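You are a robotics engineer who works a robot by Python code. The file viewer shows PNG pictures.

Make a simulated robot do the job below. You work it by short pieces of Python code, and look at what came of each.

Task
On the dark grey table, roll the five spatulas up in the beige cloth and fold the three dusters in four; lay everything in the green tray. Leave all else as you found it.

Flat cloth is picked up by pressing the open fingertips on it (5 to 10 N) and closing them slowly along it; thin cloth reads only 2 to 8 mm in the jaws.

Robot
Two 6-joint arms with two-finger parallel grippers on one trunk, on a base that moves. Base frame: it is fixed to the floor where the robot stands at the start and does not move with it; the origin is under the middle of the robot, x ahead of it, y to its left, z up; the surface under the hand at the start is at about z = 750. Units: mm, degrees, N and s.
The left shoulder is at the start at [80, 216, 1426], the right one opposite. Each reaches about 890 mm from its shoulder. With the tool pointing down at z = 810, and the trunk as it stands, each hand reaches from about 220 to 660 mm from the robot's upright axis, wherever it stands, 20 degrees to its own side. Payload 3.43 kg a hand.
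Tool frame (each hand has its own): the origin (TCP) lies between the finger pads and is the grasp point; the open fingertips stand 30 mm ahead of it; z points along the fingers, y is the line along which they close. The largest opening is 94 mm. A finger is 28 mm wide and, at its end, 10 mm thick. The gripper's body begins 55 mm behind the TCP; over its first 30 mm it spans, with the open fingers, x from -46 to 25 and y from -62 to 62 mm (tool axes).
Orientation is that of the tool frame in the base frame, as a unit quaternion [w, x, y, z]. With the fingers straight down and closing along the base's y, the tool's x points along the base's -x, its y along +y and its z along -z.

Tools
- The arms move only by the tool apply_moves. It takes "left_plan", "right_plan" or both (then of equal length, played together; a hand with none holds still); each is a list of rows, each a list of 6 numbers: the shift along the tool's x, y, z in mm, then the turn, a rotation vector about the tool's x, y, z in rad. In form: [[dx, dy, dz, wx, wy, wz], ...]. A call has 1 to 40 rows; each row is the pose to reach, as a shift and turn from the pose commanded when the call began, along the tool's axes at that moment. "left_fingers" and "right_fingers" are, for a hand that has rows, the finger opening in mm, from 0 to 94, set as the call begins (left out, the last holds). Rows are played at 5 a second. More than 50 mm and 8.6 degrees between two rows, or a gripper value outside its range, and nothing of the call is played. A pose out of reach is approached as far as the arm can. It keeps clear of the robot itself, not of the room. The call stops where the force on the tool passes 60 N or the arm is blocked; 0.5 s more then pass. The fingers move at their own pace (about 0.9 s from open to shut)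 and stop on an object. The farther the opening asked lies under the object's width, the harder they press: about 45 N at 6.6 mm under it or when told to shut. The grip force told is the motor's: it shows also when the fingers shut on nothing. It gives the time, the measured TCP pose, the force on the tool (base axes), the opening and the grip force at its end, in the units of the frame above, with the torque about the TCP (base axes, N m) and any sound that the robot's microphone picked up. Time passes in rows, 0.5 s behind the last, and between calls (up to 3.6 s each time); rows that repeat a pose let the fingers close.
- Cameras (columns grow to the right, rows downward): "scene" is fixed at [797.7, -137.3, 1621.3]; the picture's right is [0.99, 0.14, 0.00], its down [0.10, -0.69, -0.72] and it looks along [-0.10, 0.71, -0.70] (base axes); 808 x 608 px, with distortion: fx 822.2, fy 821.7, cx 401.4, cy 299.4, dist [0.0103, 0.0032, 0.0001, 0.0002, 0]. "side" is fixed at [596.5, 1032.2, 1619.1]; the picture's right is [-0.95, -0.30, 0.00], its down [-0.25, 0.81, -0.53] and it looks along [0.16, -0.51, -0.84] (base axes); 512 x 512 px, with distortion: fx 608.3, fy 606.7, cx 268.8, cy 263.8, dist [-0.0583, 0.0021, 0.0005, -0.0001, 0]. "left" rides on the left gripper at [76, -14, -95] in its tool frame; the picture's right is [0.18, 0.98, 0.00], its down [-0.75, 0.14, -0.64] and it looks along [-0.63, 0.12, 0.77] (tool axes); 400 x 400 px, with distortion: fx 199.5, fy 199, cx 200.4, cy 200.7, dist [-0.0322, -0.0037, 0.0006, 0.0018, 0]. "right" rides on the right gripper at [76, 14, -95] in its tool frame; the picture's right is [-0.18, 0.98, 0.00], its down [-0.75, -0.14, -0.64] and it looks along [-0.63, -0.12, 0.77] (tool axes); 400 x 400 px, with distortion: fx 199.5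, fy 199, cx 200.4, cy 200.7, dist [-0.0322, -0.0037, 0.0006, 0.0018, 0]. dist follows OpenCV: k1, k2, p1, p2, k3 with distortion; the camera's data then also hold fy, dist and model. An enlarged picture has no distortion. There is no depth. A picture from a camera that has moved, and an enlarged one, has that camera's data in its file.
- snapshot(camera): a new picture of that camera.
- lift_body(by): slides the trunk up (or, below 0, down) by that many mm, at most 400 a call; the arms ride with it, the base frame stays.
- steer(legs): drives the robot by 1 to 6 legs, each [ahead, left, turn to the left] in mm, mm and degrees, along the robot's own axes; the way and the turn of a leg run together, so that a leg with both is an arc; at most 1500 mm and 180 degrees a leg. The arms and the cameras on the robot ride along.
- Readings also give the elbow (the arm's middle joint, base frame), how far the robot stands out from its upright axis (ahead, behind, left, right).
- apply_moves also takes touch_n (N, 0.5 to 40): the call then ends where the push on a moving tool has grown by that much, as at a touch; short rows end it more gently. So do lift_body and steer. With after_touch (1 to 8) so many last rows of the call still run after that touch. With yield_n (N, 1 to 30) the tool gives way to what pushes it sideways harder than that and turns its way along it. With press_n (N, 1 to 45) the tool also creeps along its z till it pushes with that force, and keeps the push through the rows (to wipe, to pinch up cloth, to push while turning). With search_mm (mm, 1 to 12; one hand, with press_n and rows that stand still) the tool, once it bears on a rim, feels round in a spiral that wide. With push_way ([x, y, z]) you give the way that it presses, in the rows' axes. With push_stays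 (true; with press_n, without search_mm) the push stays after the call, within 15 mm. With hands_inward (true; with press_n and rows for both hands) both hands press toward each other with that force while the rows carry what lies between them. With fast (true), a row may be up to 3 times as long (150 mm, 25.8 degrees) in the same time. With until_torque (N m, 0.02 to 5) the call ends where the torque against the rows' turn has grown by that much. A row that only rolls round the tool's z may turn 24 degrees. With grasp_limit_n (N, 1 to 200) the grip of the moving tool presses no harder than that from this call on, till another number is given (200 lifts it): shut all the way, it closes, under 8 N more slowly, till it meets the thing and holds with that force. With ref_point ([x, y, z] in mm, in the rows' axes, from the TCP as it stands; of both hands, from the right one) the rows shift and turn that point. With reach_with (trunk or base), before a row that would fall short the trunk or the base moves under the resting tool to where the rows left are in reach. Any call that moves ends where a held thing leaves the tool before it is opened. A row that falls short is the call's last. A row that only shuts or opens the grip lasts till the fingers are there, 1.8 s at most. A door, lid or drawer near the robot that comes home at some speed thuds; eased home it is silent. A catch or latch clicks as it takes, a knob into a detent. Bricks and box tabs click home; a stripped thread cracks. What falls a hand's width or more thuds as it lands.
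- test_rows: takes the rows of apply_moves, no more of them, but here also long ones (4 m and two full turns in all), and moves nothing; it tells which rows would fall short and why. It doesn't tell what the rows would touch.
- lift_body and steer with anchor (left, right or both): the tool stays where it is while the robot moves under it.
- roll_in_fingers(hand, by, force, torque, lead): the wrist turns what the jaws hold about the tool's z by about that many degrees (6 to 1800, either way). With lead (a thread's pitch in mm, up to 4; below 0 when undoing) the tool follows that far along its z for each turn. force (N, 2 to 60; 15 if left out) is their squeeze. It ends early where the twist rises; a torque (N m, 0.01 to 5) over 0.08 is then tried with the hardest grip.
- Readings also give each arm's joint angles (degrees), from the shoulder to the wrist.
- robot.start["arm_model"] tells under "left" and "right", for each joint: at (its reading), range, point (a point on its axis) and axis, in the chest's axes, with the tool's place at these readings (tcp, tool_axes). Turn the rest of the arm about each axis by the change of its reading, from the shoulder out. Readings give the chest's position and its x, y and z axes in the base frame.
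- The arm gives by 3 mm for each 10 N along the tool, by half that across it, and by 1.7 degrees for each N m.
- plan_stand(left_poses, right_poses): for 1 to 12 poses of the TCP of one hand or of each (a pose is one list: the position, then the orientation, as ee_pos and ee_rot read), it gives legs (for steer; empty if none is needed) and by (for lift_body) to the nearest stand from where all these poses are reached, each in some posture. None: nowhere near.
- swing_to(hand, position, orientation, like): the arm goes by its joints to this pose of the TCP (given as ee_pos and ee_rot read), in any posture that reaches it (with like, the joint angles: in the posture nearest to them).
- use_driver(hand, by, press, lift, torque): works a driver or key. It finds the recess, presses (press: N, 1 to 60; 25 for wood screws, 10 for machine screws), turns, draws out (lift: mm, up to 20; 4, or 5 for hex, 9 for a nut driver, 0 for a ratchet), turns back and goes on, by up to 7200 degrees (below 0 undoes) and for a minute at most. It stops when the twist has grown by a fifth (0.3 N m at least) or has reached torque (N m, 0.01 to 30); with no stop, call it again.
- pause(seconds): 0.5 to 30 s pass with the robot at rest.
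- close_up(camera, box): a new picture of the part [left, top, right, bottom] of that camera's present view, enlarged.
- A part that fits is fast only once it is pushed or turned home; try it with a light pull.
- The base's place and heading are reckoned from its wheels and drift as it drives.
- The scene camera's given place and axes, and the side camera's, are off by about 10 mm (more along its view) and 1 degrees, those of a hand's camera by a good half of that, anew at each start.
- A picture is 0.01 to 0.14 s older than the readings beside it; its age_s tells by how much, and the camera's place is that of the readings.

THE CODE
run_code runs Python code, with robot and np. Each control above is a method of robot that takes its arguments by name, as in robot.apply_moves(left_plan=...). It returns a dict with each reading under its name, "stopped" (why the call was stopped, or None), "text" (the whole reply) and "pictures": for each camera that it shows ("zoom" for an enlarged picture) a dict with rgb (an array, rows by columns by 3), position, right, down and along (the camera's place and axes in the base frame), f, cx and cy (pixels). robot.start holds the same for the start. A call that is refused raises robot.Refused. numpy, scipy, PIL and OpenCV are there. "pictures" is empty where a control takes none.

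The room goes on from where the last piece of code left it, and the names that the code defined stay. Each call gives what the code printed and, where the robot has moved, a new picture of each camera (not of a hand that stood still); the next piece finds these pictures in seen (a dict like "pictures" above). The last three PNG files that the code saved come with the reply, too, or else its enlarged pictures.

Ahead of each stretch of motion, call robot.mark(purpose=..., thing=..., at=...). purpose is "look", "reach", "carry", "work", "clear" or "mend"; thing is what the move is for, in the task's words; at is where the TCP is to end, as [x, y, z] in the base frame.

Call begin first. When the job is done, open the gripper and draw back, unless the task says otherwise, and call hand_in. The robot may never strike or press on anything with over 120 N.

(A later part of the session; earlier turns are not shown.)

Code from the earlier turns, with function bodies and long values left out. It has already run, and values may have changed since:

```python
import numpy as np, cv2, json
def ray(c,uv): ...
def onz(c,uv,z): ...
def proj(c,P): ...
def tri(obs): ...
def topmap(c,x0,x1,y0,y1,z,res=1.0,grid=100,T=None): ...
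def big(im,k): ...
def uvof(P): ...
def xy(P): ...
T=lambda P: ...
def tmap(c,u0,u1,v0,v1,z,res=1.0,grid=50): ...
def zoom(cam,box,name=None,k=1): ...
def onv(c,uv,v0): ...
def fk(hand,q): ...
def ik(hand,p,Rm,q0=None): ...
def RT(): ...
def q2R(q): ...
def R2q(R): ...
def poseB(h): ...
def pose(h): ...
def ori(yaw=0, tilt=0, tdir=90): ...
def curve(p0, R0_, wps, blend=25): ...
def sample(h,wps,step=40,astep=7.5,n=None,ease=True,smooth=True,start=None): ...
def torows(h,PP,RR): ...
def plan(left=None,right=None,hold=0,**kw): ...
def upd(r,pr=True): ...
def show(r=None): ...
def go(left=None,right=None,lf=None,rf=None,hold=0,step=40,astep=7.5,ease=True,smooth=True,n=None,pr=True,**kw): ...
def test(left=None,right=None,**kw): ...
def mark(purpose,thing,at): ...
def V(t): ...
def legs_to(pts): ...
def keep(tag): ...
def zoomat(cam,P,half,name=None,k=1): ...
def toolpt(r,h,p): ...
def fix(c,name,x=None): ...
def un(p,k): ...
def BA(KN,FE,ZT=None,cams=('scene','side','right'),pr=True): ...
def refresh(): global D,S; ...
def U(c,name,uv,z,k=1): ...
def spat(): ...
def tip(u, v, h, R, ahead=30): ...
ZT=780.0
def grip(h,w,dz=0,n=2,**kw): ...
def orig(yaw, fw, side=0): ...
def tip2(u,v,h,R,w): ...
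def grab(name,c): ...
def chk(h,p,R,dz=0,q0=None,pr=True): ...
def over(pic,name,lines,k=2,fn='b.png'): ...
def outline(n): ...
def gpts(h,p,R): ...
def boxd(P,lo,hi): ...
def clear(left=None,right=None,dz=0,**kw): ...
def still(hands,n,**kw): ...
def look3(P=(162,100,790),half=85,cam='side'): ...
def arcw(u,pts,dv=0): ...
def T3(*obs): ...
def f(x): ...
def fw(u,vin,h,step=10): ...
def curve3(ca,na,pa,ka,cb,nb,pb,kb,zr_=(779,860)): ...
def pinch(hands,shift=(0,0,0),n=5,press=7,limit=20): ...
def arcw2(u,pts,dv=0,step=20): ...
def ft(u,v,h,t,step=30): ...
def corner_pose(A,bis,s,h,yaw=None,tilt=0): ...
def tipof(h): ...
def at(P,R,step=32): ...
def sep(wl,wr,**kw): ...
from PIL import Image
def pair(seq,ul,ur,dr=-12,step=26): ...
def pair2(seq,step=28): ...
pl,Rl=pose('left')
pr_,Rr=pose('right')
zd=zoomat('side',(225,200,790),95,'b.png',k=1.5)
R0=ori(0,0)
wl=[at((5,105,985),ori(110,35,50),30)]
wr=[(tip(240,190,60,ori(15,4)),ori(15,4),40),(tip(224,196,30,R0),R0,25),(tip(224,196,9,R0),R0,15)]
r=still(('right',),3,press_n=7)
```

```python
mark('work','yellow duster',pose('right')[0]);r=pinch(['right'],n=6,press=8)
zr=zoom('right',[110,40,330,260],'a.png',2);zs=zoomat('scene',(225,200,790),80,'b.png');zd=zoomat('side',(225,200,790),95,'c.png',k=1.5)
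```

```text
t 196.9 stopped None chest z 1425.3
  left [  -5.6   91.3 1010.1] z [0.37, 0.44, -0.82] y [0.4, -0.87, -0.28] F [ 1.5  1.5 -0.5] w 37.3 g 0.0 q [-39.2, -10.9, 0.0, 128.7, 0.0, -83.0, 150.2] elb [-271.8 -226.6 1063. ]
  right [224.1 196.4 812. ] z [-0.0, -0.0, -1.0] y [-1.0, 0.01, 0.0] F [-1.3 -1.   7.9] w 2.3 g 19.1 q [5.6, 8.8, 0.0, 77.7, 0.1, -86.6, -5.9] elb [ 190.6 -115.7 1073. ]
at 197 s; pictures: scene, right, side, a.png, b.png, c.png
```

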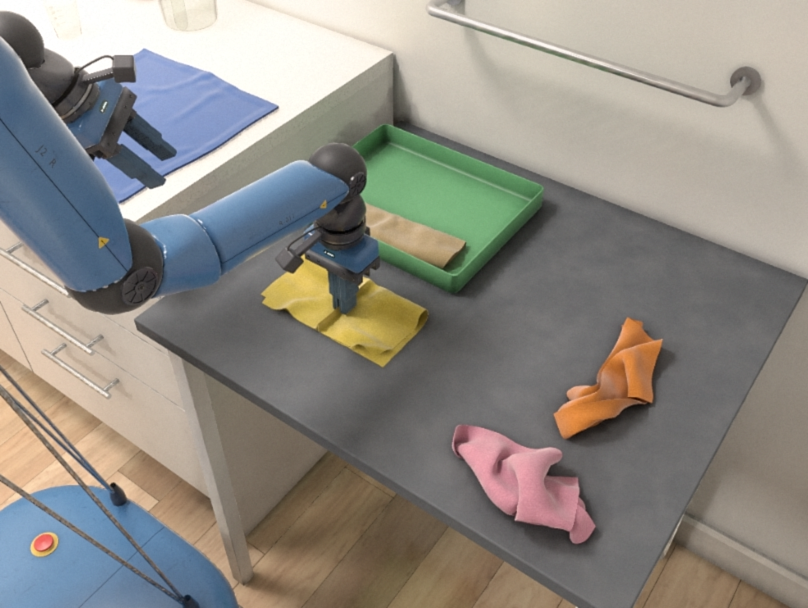

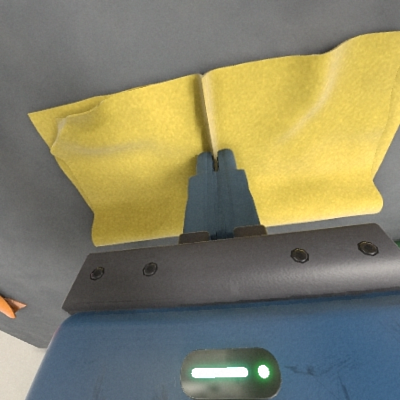

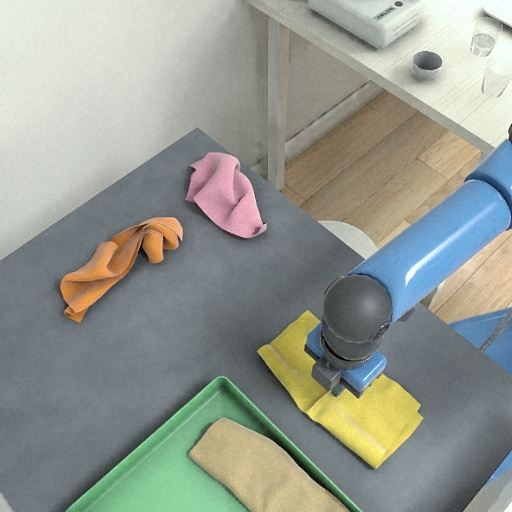

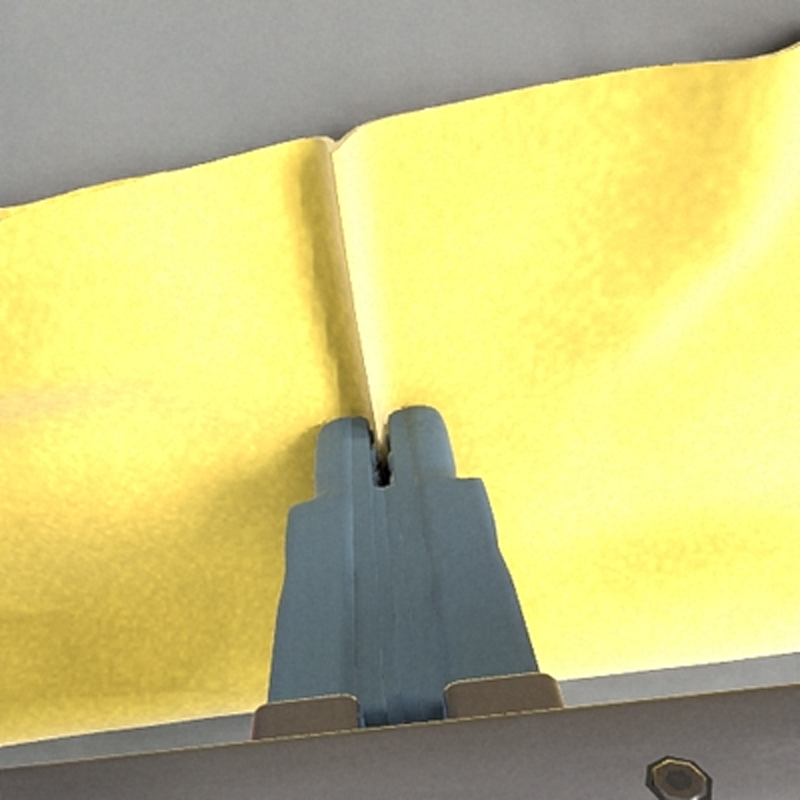

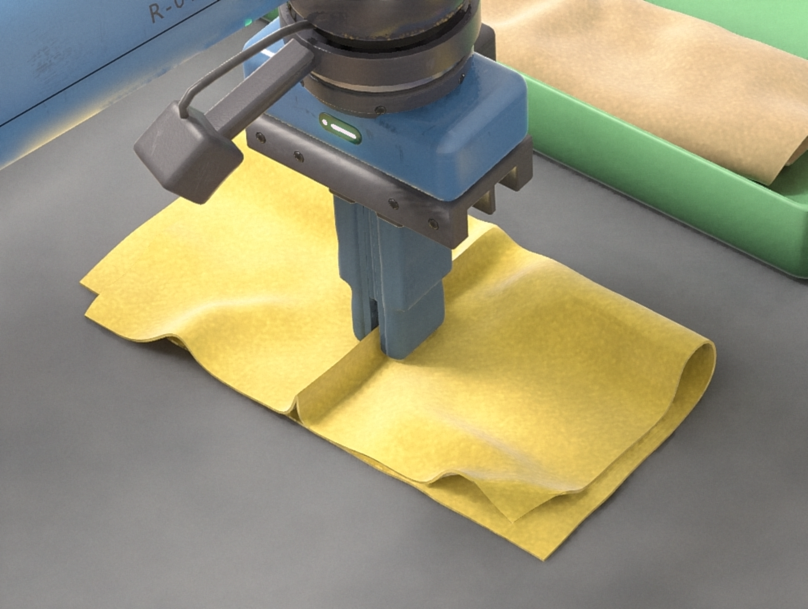

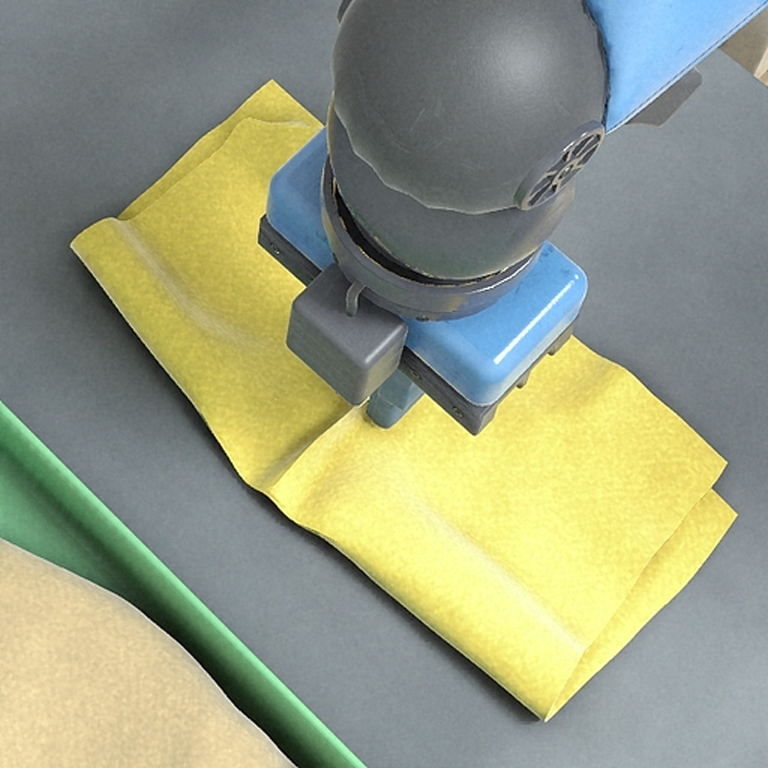

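```python
z1=zoomat('scene',(224,150,790),22,'a.png');z2=zoom('right',[160,45,240,125],'b.png',2);z3=zoomat('side',(224,245,790),35,'c.png',k=1.5)
```

```text
at 197 s; pictures: a.png, b.png, c.png
```

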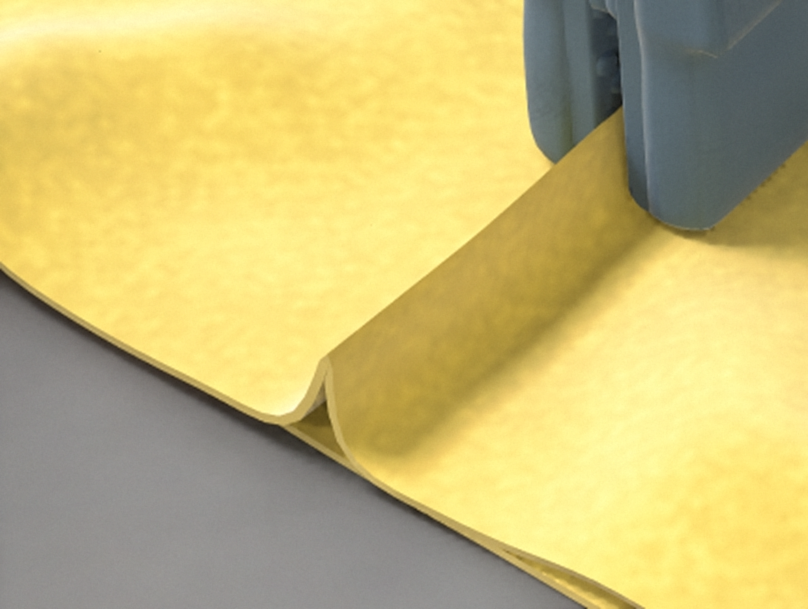

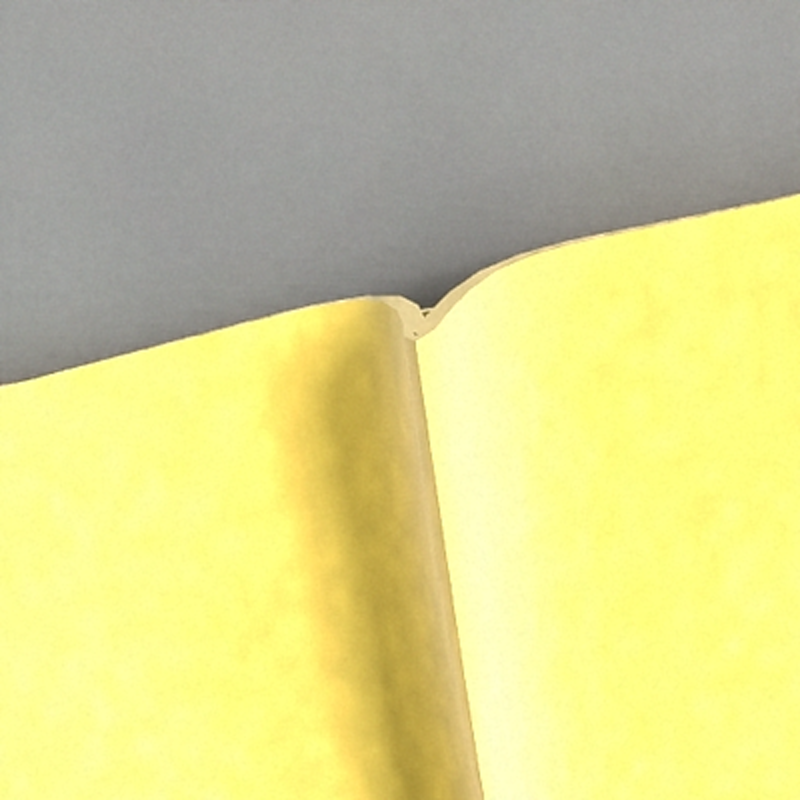

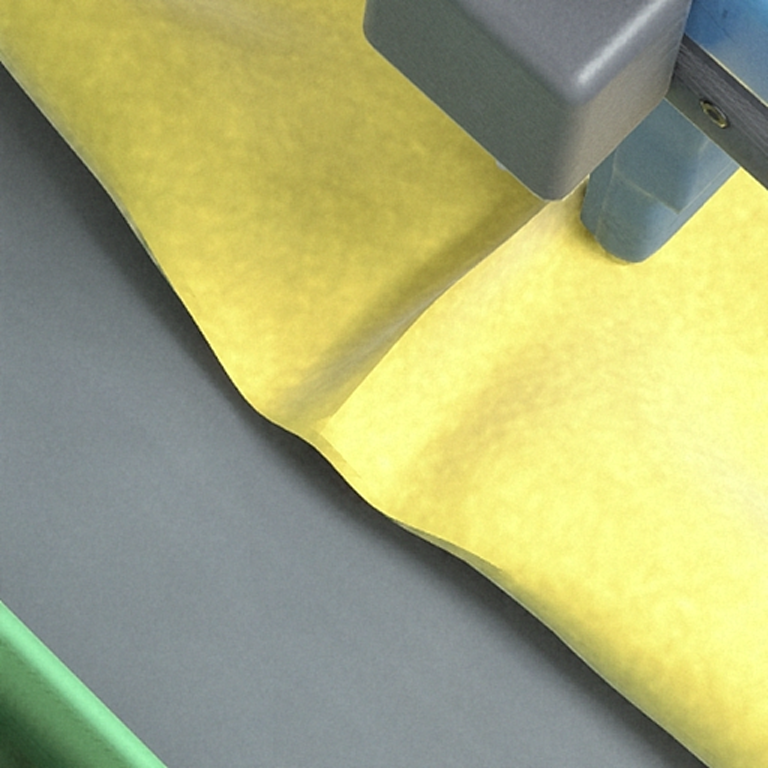

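```python
a=tmap(fix(zd,'side'),80,370,115,280,783,0.33,10);b=tmap(fix(zs,'scene'),80,370,115,280,783,0.33,10)
Image.fromarray(np.vstack([a,b])).save('a.png')
```

```text
at 197 s; pictures: a.png
```

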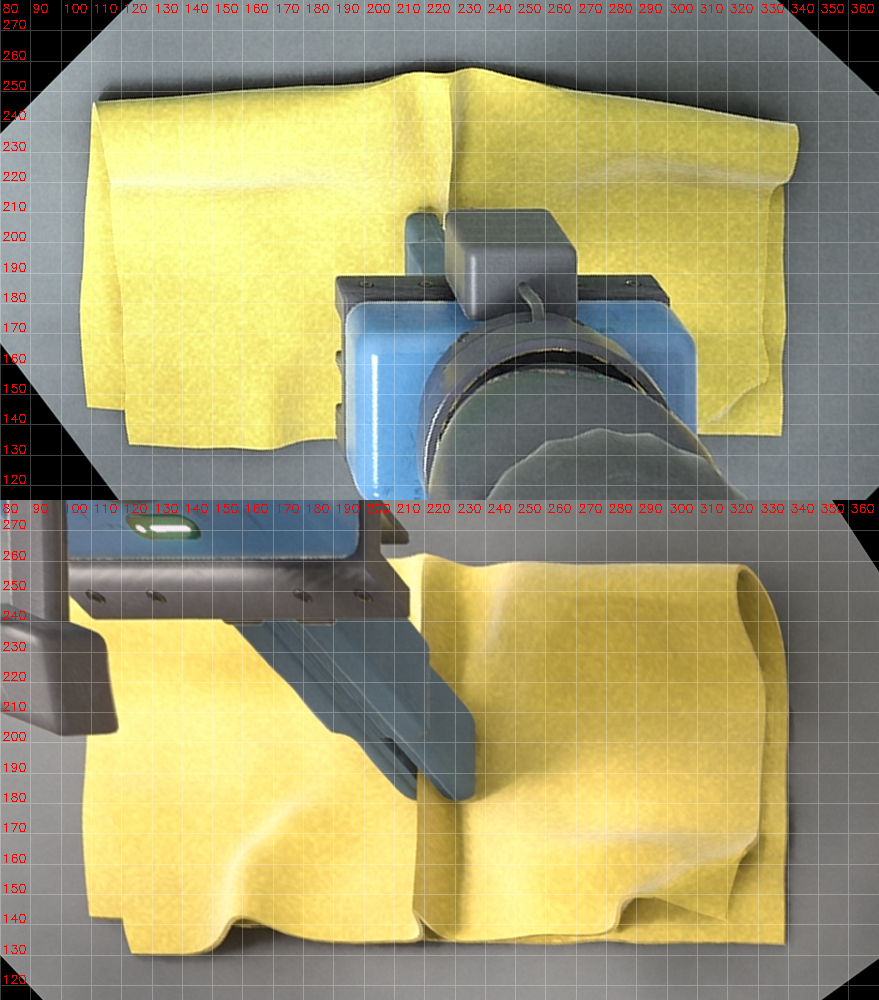

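```python
p,R=pose('right')
mark('mend','yellow duster',p+[6,0,0])
rows=[[*map(float,R.T@np.array([6*min(1,(i+1)/3),0,0])),0.,0.,0.] for i in range(4)]
r=upd(robot.apply_moves(right_plan=rows,right_fingers=24,press_n=6))
p,R=pose('right')
wr=[(p+[0,0,26],R,18),(tip(170,188,42,R0),R0,35),(tip(122,182,32,R0),R0,30)]
clear(None,wr)
mark('reach','yellow duster',wr[-1][0]);r=go(None,wr)
zr=zoom('right',[110,40,330,260],'a.png',2);zs=zoomat('scene',(225,200,790),80,'b.png');zd=zoomat('side',(225,200,790),95,'c.png',k=1.5)
```

```text
t 197.9 stopped None chest z 1425.4
  left [  -5.8   91.5 1010.2] z [0.37, 0.44, -0.82] y [0.4, -0.87, -0.28] F [ 1.6  1.6 -0.4] w 37.3 g 0.0 q [-39.2, -10.9, 0.0, 128.7, 0.0, -83.0, 150.2] elb [-271.8 -226.6 1063. ]
  right [229.  196.5 812. ] z [-0.0, 0.0, -1.0] y [-1.0, 0.01, 0.0] F [-3.7 -0.4  7.7] w 24.1 g 0.0 q [6.3, 8.9, 0.0, 77.6, 0.2, -86.5, -6.7] elb [ 191.5 -115.2 1073. ]
{'right ik': 0, 'right j6': -94, 'right j7': 8, 'right table': 85, 'arms': 73}
t 199.5 stopped None chest z 1425.3
  left [  -5.3   92.1 1009.9] z [0.37, 0.44, -0.82] y [0.4, -0.87, -0.28] F [ 0.8  1.7 -0.1] w 37.3 g 0.0 q [-39.2, -10.9, 0.0, 128.7, 0.0, -83.0, 150.2] elb [-271.8 -226.6 1063. ]
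  right [123.4 180.8 839. ] z [-0.0, -0.0, -1.0] y [-1.0, -0.0, 0.0] F [-1.7  0.1 -0.6] w 24.4 g 0.1 q [-9.0, 5.9, 0.0, 86.4, 0.0, -92.3, 8.2] elb [ 169.1 -134.5 1069. ]
at 200 s; pictures: scene, right, side, a.png, b.png, c.png
```

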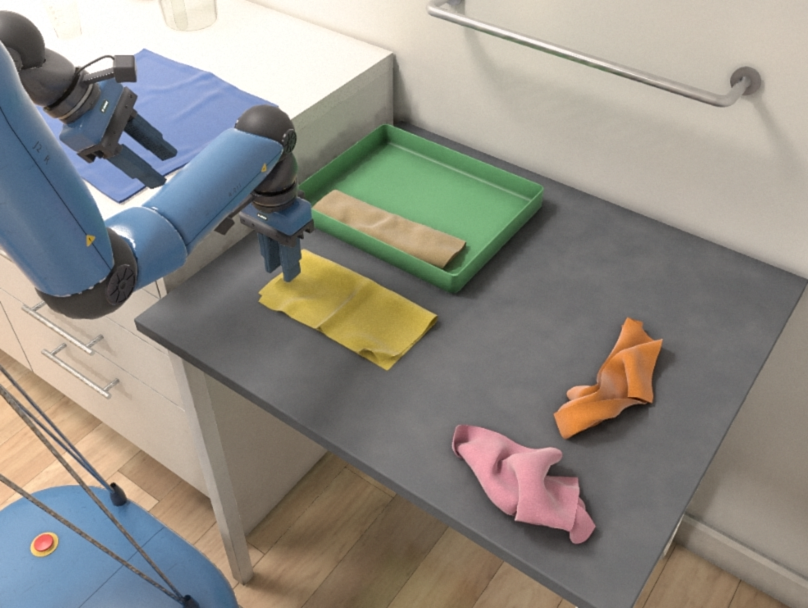

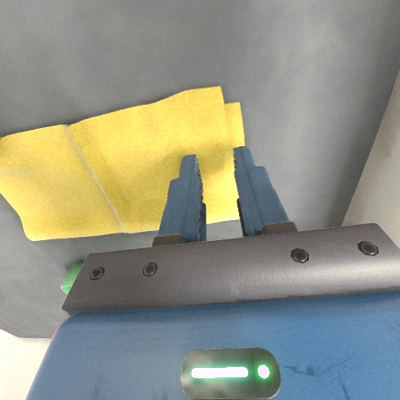

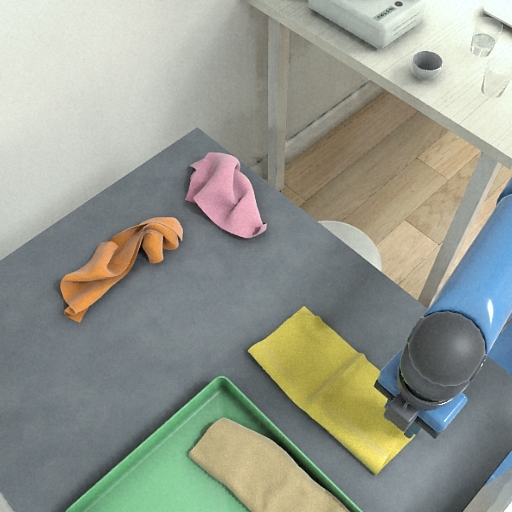

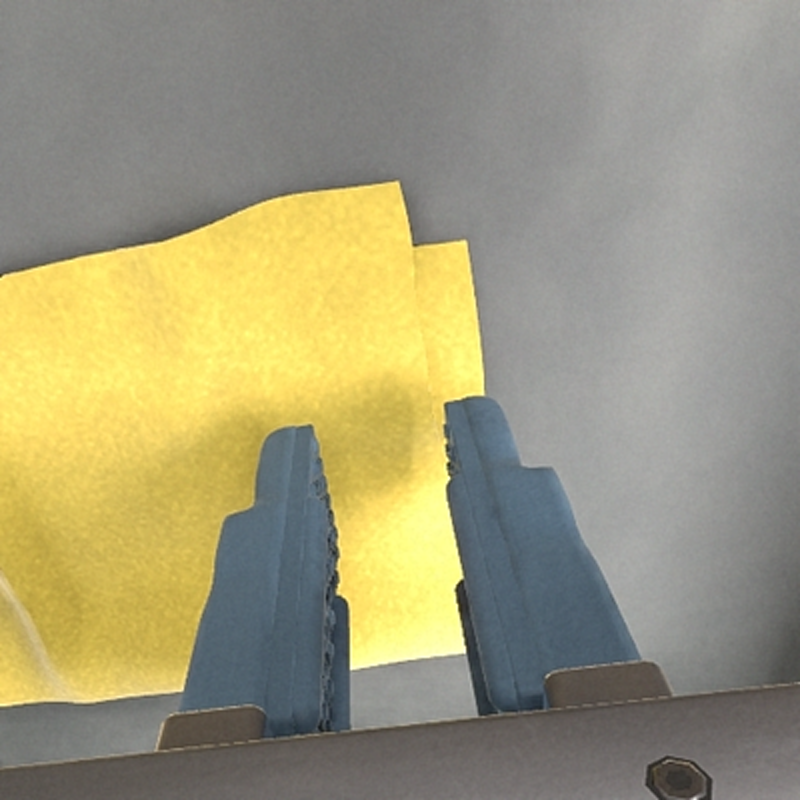

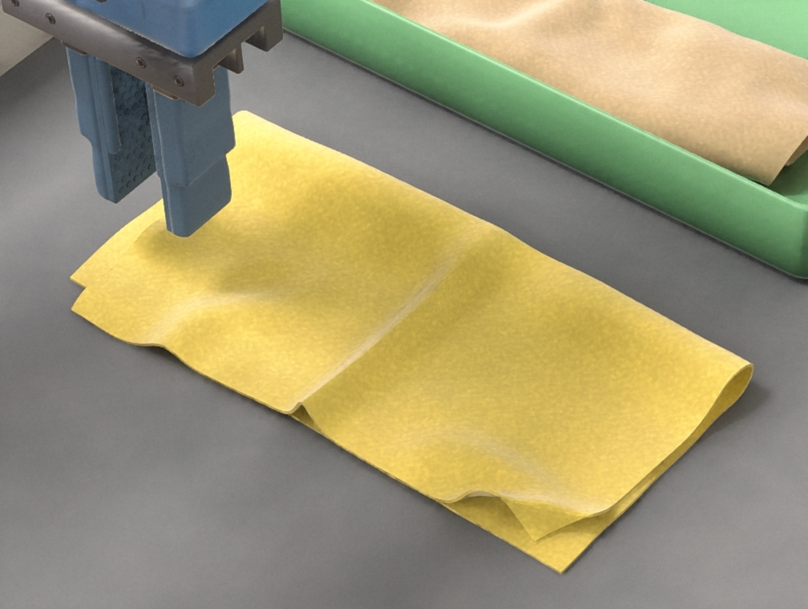

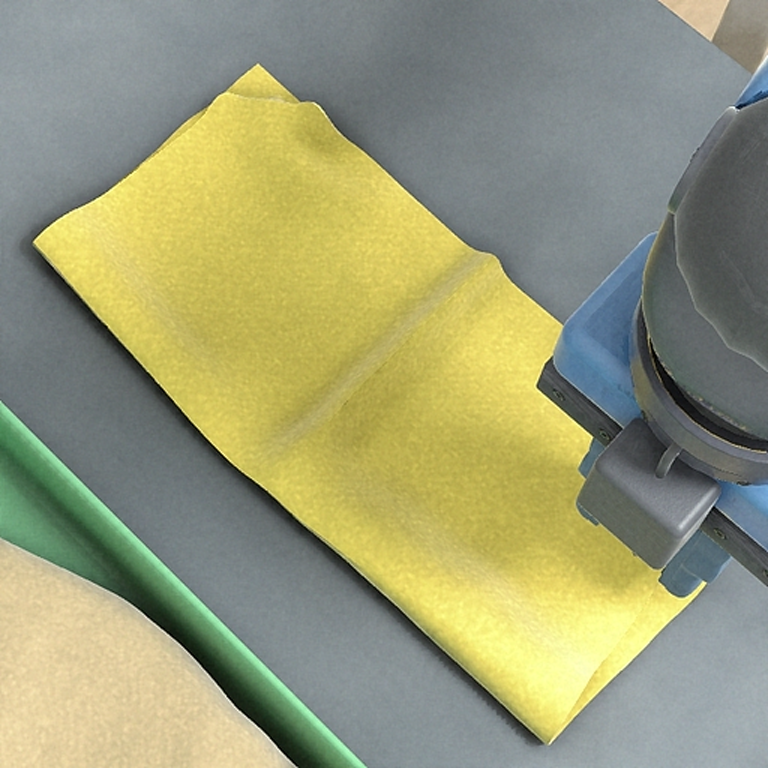

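```python
print('right cam bottom',U(zr,'right',[(467,241),(478,330),(484,392)],781,2).round(1))
print('right cam top',U(zr,'right',[(399,182),(412,246),(424,330),(433,400)],782.5,2).round(1))
print('side bottom',U(zd,'side',[(552,743),(600,703),(650,650),(700,597)],781,1.5).round(1))
print('side top',U(zd,'side',[(590,685),(620,635),(645,595)],783,1.5).round(1))
print('scene',U(zs,'scene',[(70,278),(110,236),(150,208),(71,309),(561,572)],781).round(1))
Image.fromarray(np.vstack([tmap(fix(zr,'right'),80,180,120,260,782,0.25,10)[:, :400],]) ).save('a.png')
```

```text
right cam bottom [[101.6 146.4 781. ]
 [100.2 164.4 781. ]
 [ 99.5 178.8 781. ]]
right cam top [[113.8 133.6 782.5]
 [112.5 145.  782.5]
 [111.7 161.9 782.5]
 [111.1 178.1 782.5]]
side bottom [[104.7 249.4 781. ]
 [101.7 228.2 781. ]
 [101.  202.8 781. ]
 [100.2 176.9 781. ]]
side top [[107.7 226.7 783. ]
 [111.1 206.7 783. ]
 [113.6 190.3 783. ]]
scene [[103.6 143.7 781. ]
 [100.1 170.5 781. ]
 [102.  191.8 781. ]
 [115.6 131.3 781. ]
 [346.  134.3 781. ]]
at 200 s; pictures: a.png
```

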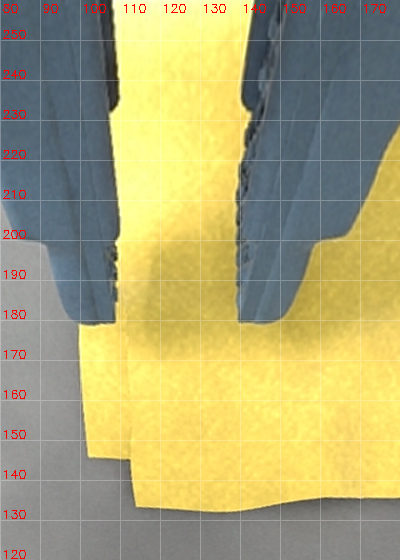

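```python
R1=ori(0,1.2,0)
wr=[(tip(121.5,187,5,R1),R1,12)]
mark('reach','yellow duster',wr[-1][0]);r=go(None,wr,rf=32)
r=still(('right',),3,press_n=9)
zr0=zoom('right',[150,90,290,230],'a.png',2)
```

```text
t 200.7 stopped None chest z 1425.3
  left [  -5.3   92.1 1009.9] z [0.37, 0.44, -0.82] y [0.4, -0.87, -0.28] F [ 0.7  1.6 -0.1] w 37.3 g 0.0 q [-39.2, -10.9, 0.0, 128.7, 0.0, -83.0, 150.2] elb [-271.8 -226.6 1063. ]
  right [120.9 187.  815.1] z [0.02, 0.0, -1.0] y [-1.0, -0.0, -0.02] F [-1.6 -0.6  0.6] w 32.3 g 0.1 q [-9.8, 7.4, 0.0, 80.2, -1.0, -87.6, 9.0] elb [ 167.3 -125.2 1071. ]
t 201.8 stopped None chest z 1425.4
  left [  -6.1   91.  1010.2] z [0.37, 0.44, -0.82] y [0.4, -0.87, -0.28] F [ 0.9  2.  -0.2] w 37.3 g 0.0 q [-39.1, -11.0, 0.0, 128.8, 0.1, -83.0, 150.1] elb [-271.8 -226.6 1063. ]
  right [120.9 187.  811.8] z [0.02, 0.0, -1.0] y [-1.0, -0.0, -0.02] F [-0.5 -2.1 11. ] w 32.3 g 0.2 q [-9.7, 7.6, 0.0, 79.2, -0.9, -86.9, 8.9] elb [ 166.9 -124.3 1071. ]
at 202 s; pictures: scene, right, side, a.png
```

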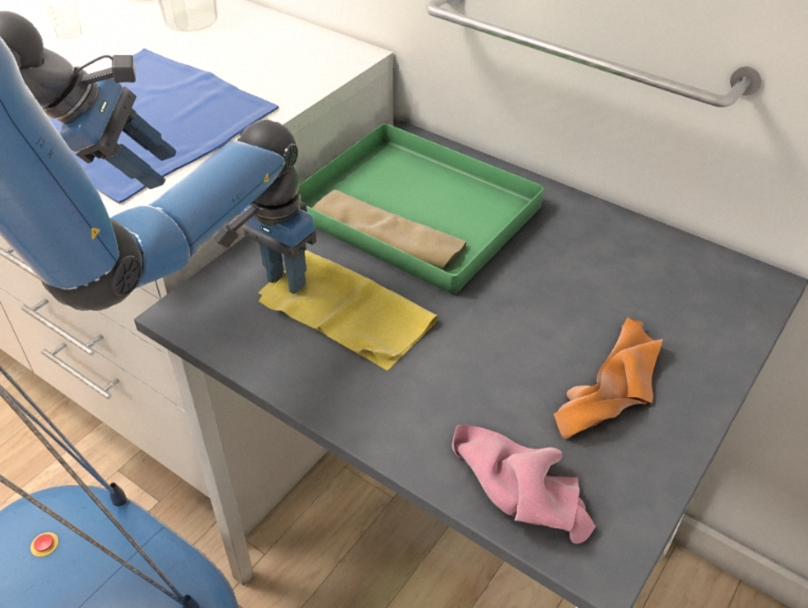

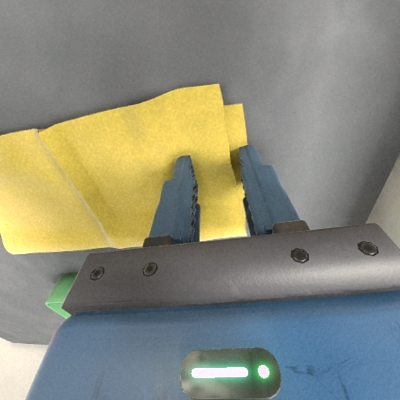

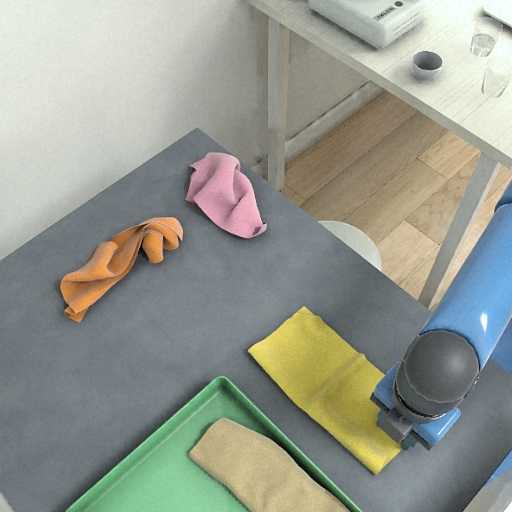

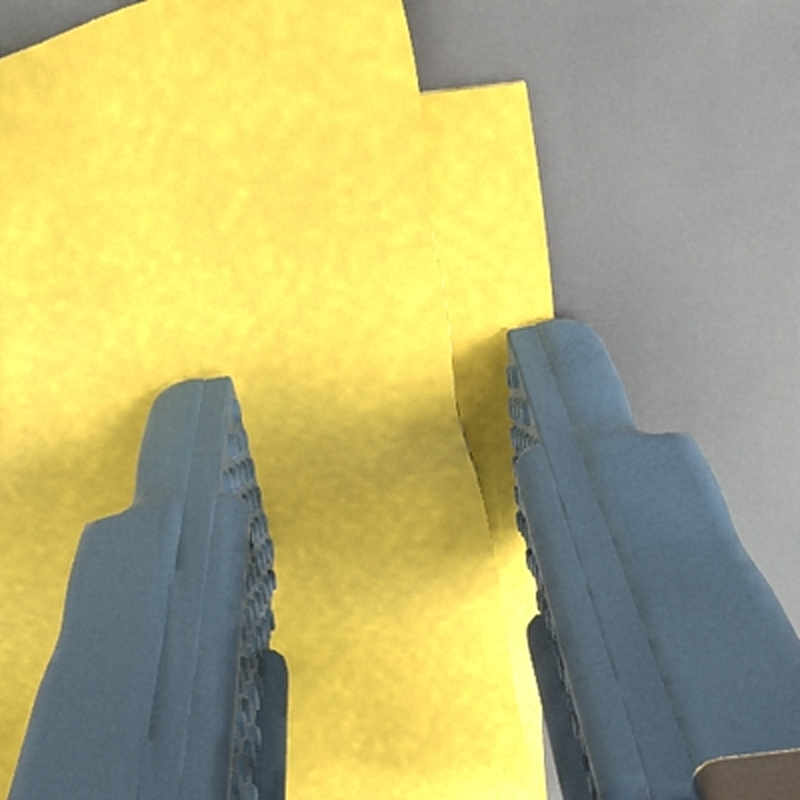

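```python
mark('work','yellow duster',pose('right')[0]+[7,0,0]);r=pinch(['right'],shift=(7,0,0),n=5,press=9)
zr=zoom('right',[130,60,300,230],'a.png',2);z1=zoomat('scene',(135,185,790),40,'b.png');zd=zoomat('side',(225,200,790),95,'c.png',k=1.5)
```

```text
t 203.3 stopped None chest z 1425.3
  left [  -5.9   91.5 1010.2] z [0.37, 0.44, -0.82] y [0.4, -0.87, -0.28] F [ 0.7  1.6 -0.3] w 37.3 g 0.0 q [-39.1, -10.9, 0.0, 128.8, 0.1, -83.0, 150.1] elb [-271.8 -226.6 1063. ]
  right [128.1 187.9 811.8] z [0.02, 0.01, -1.0] y [-1.0, -0.0, -0.02] F [-2.2  0.3  6.1] w 9.6 g 2.9 q [-8.8, 7.4, 0.0, 79.5, -1.1, -86.8, 7.9] elb [ 168.2 -124.7 1071. ]
at 203 s; pictures: scene, right, side, a.png, b.png, c.png
```

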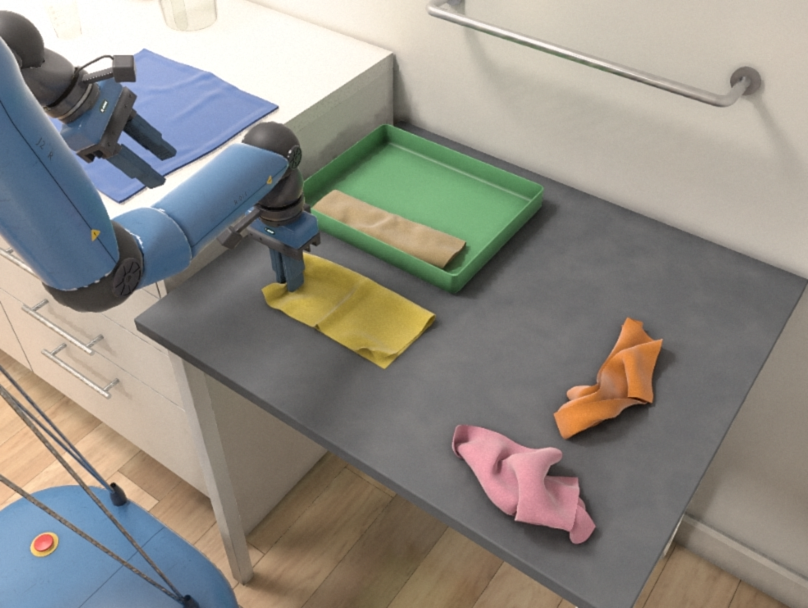

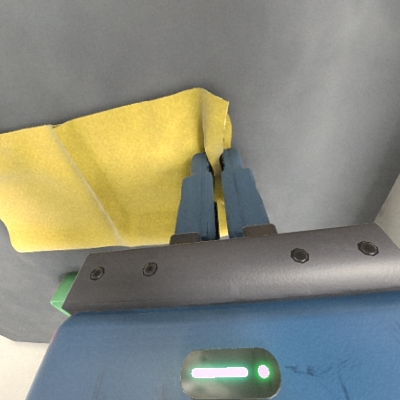

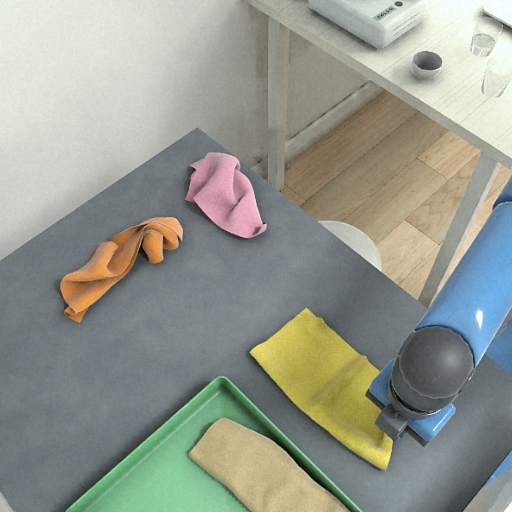

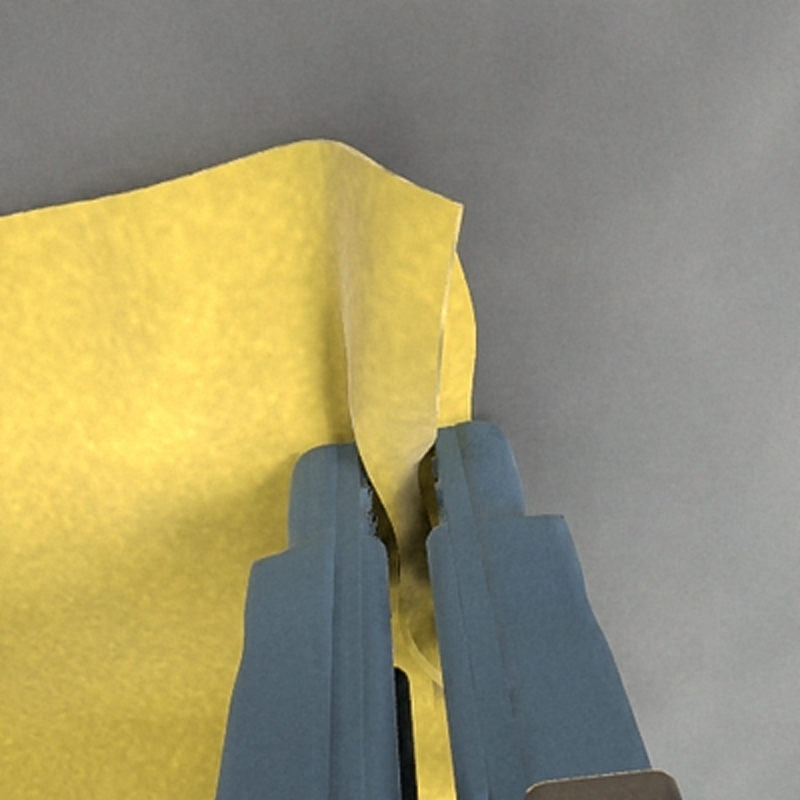

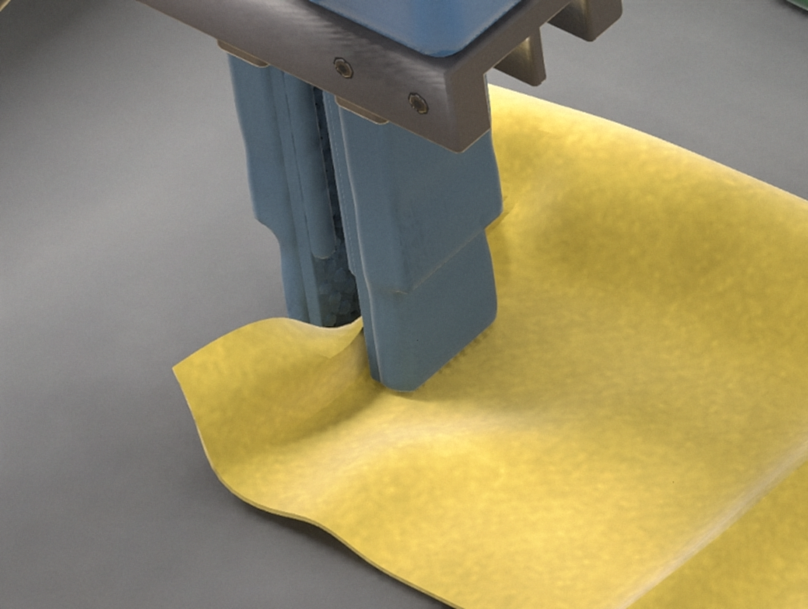

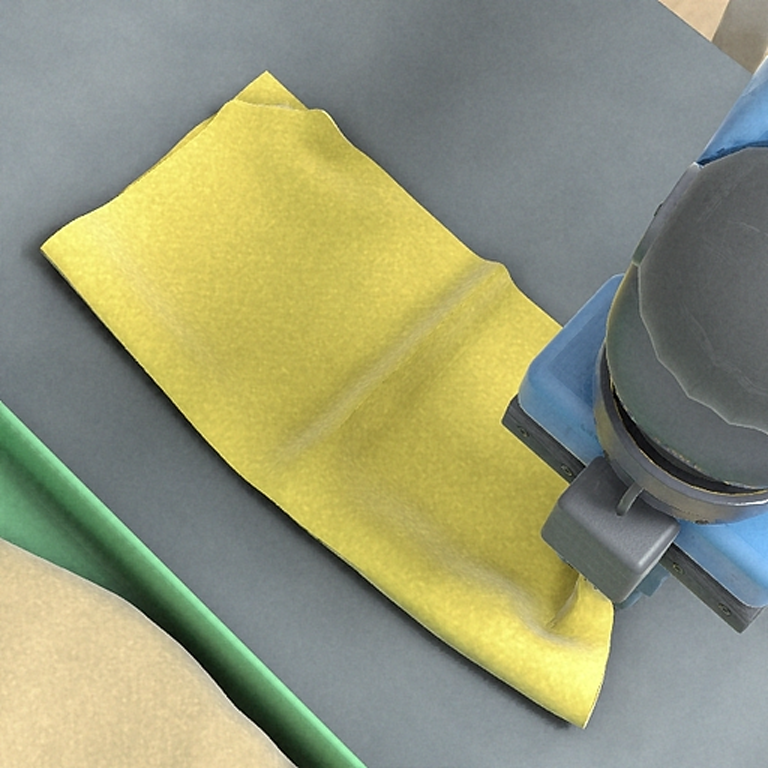

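```python
r=upd(robot.pause(seconds=0.5))
zr=zoom('right',[130,60,300,230],'a.png',2);z1=zoomat('scene',(135,185,790),40,'b.png');zd=zoomat('side',(225,200,790),95,'c.png',k=1.5)
```

```text
t 203.9 stopped None chest z 1425.3
  left [  -6.2   91.4 1010.3] z [0.37, 0.44, -0.82] y [0.4, -0.87, -0.28] F [ 0.6  1.7 -0.2] w 37.3 g 0.0 q [-39.1, -10.9, 0.0, 128.8, 0.1, -83.0, 150.1] elb [-271.8 -226.6 1063. ]
  right [128.3 187.8 811.9] z [0.02, 0.01, -1.0] y [-1.0, -0.0, -0.02] F [-2.4  0.2  5.7] w 7.3 g 18.7 q [-8.7, 7.3, 0.0, 79.6, -1.1, -86.7, 7.9] elb [ 168.7 -125.6 1071. ]
at 204 s; pictures: scene, side, a.png, b.png, c.png
```

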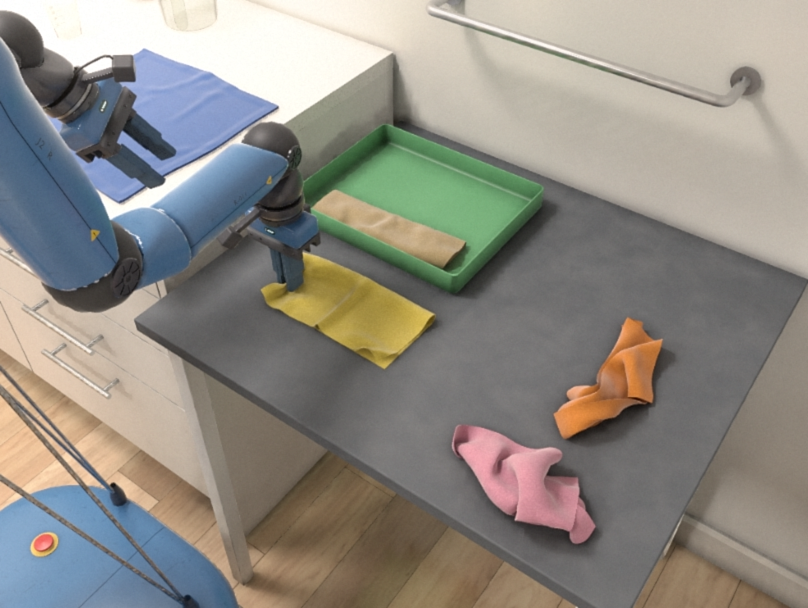

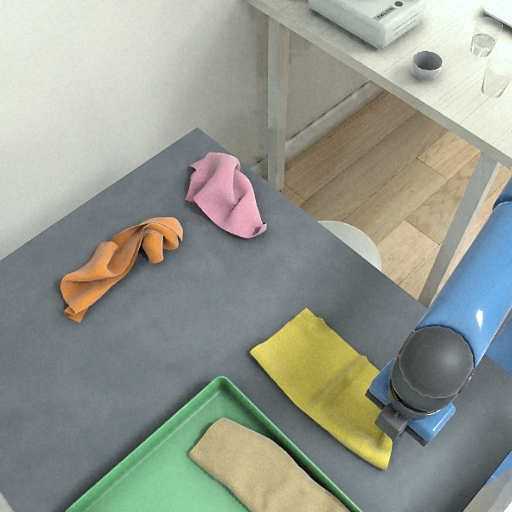

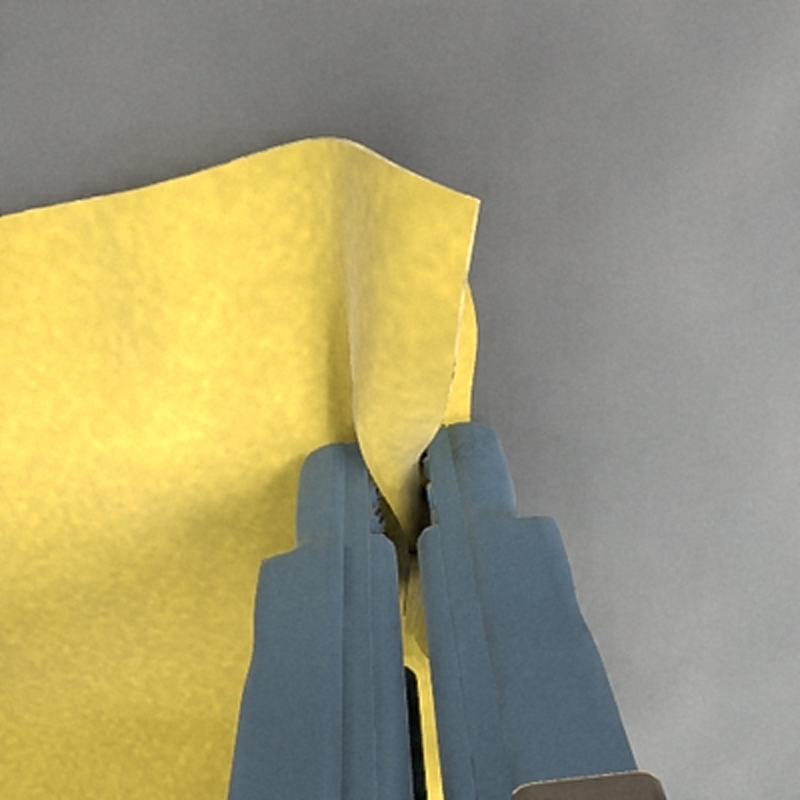

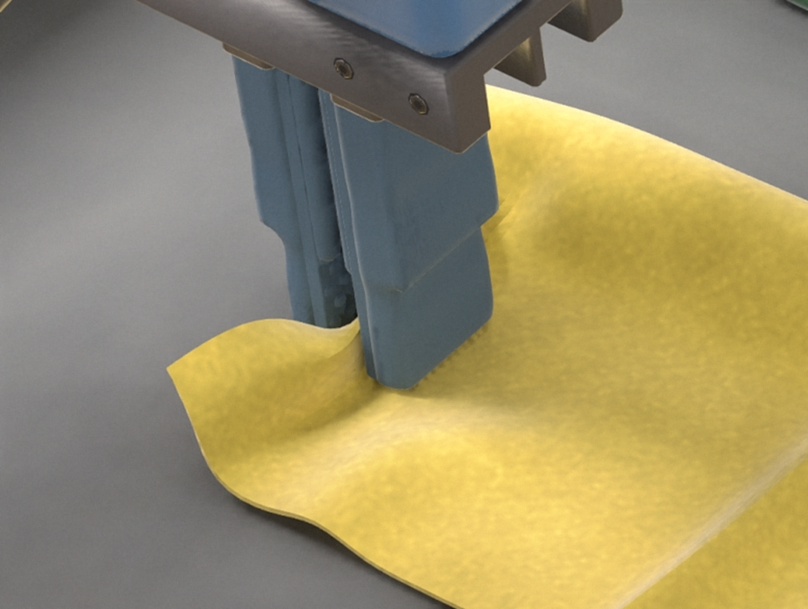

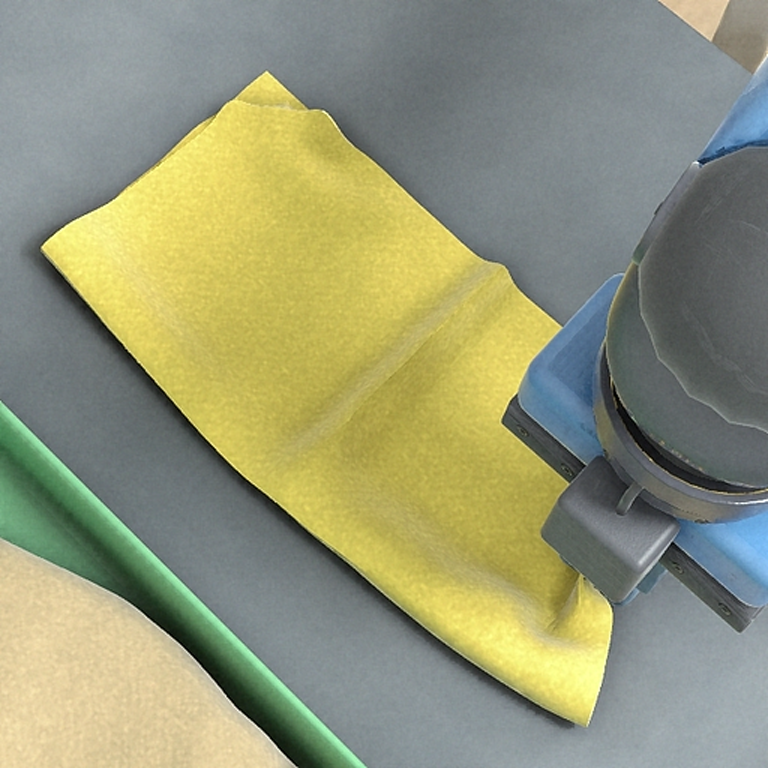

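```python
def fu(u,v,h,t,step=24,yaw=0):
    R=ori(yaw,abs(t),0 if t>=0 else 180);return at((u,v,ZT+h),R,step)
wr=[fu(138,188,24,0),fu(170,188,52,-4),fu(212,188,70,-13),fu(258,188,62,-23),fu(294,188,39,-31),fu(309,188,22,-33)]
clear(None,wr);r=robot.test_rows(**plan(None,wr));print(r['text'])
mark('work','yellow duster',wr[-1][0]);r=go(None,wr);print(tipof('right'))
zr=zoom('right',[90,20,340,270],'a.png',2);zs=zoomat('scene',(275,200,790),60,'b.png');zd=zoomat('side',(275,200,790),70,'c.png',k=1.5)
```

```text
{'right ik': 0, 'right j6': -102, 'right j7': 34, 'right table': 54, 'arms': 83}
every row is in reach
t 206.6 stopped None chest z 1425.3
  left [  -5.7   92.2 1010. ] z [0.37, 0.44, -0.82] y [0.4, -0.87, -0.28] F [0.4 1.6 0. ] w 37.3 g 0.0 q [-39.1, -10.9, 0.0, 128.9, 0.1, -83.0, 150.1] elb [-271.8 -226.6 1063. ]
  right [325.5 187.  824.3] z [-0.54, -0.0, -0.84] y [-0.84, -0.0, 0.54] F [-1.8 -1.8  1.1] w 6.9 g 17.7 q [32.2, 21.7, 0.0, 55.8, 27.0, -96.1, -34.6] elb [ 271.7  -66.  1102. ]
[309.2 186.9 799.1]
at 207 s; pictures: scene, right, side, a.png, b.png, c.png
```

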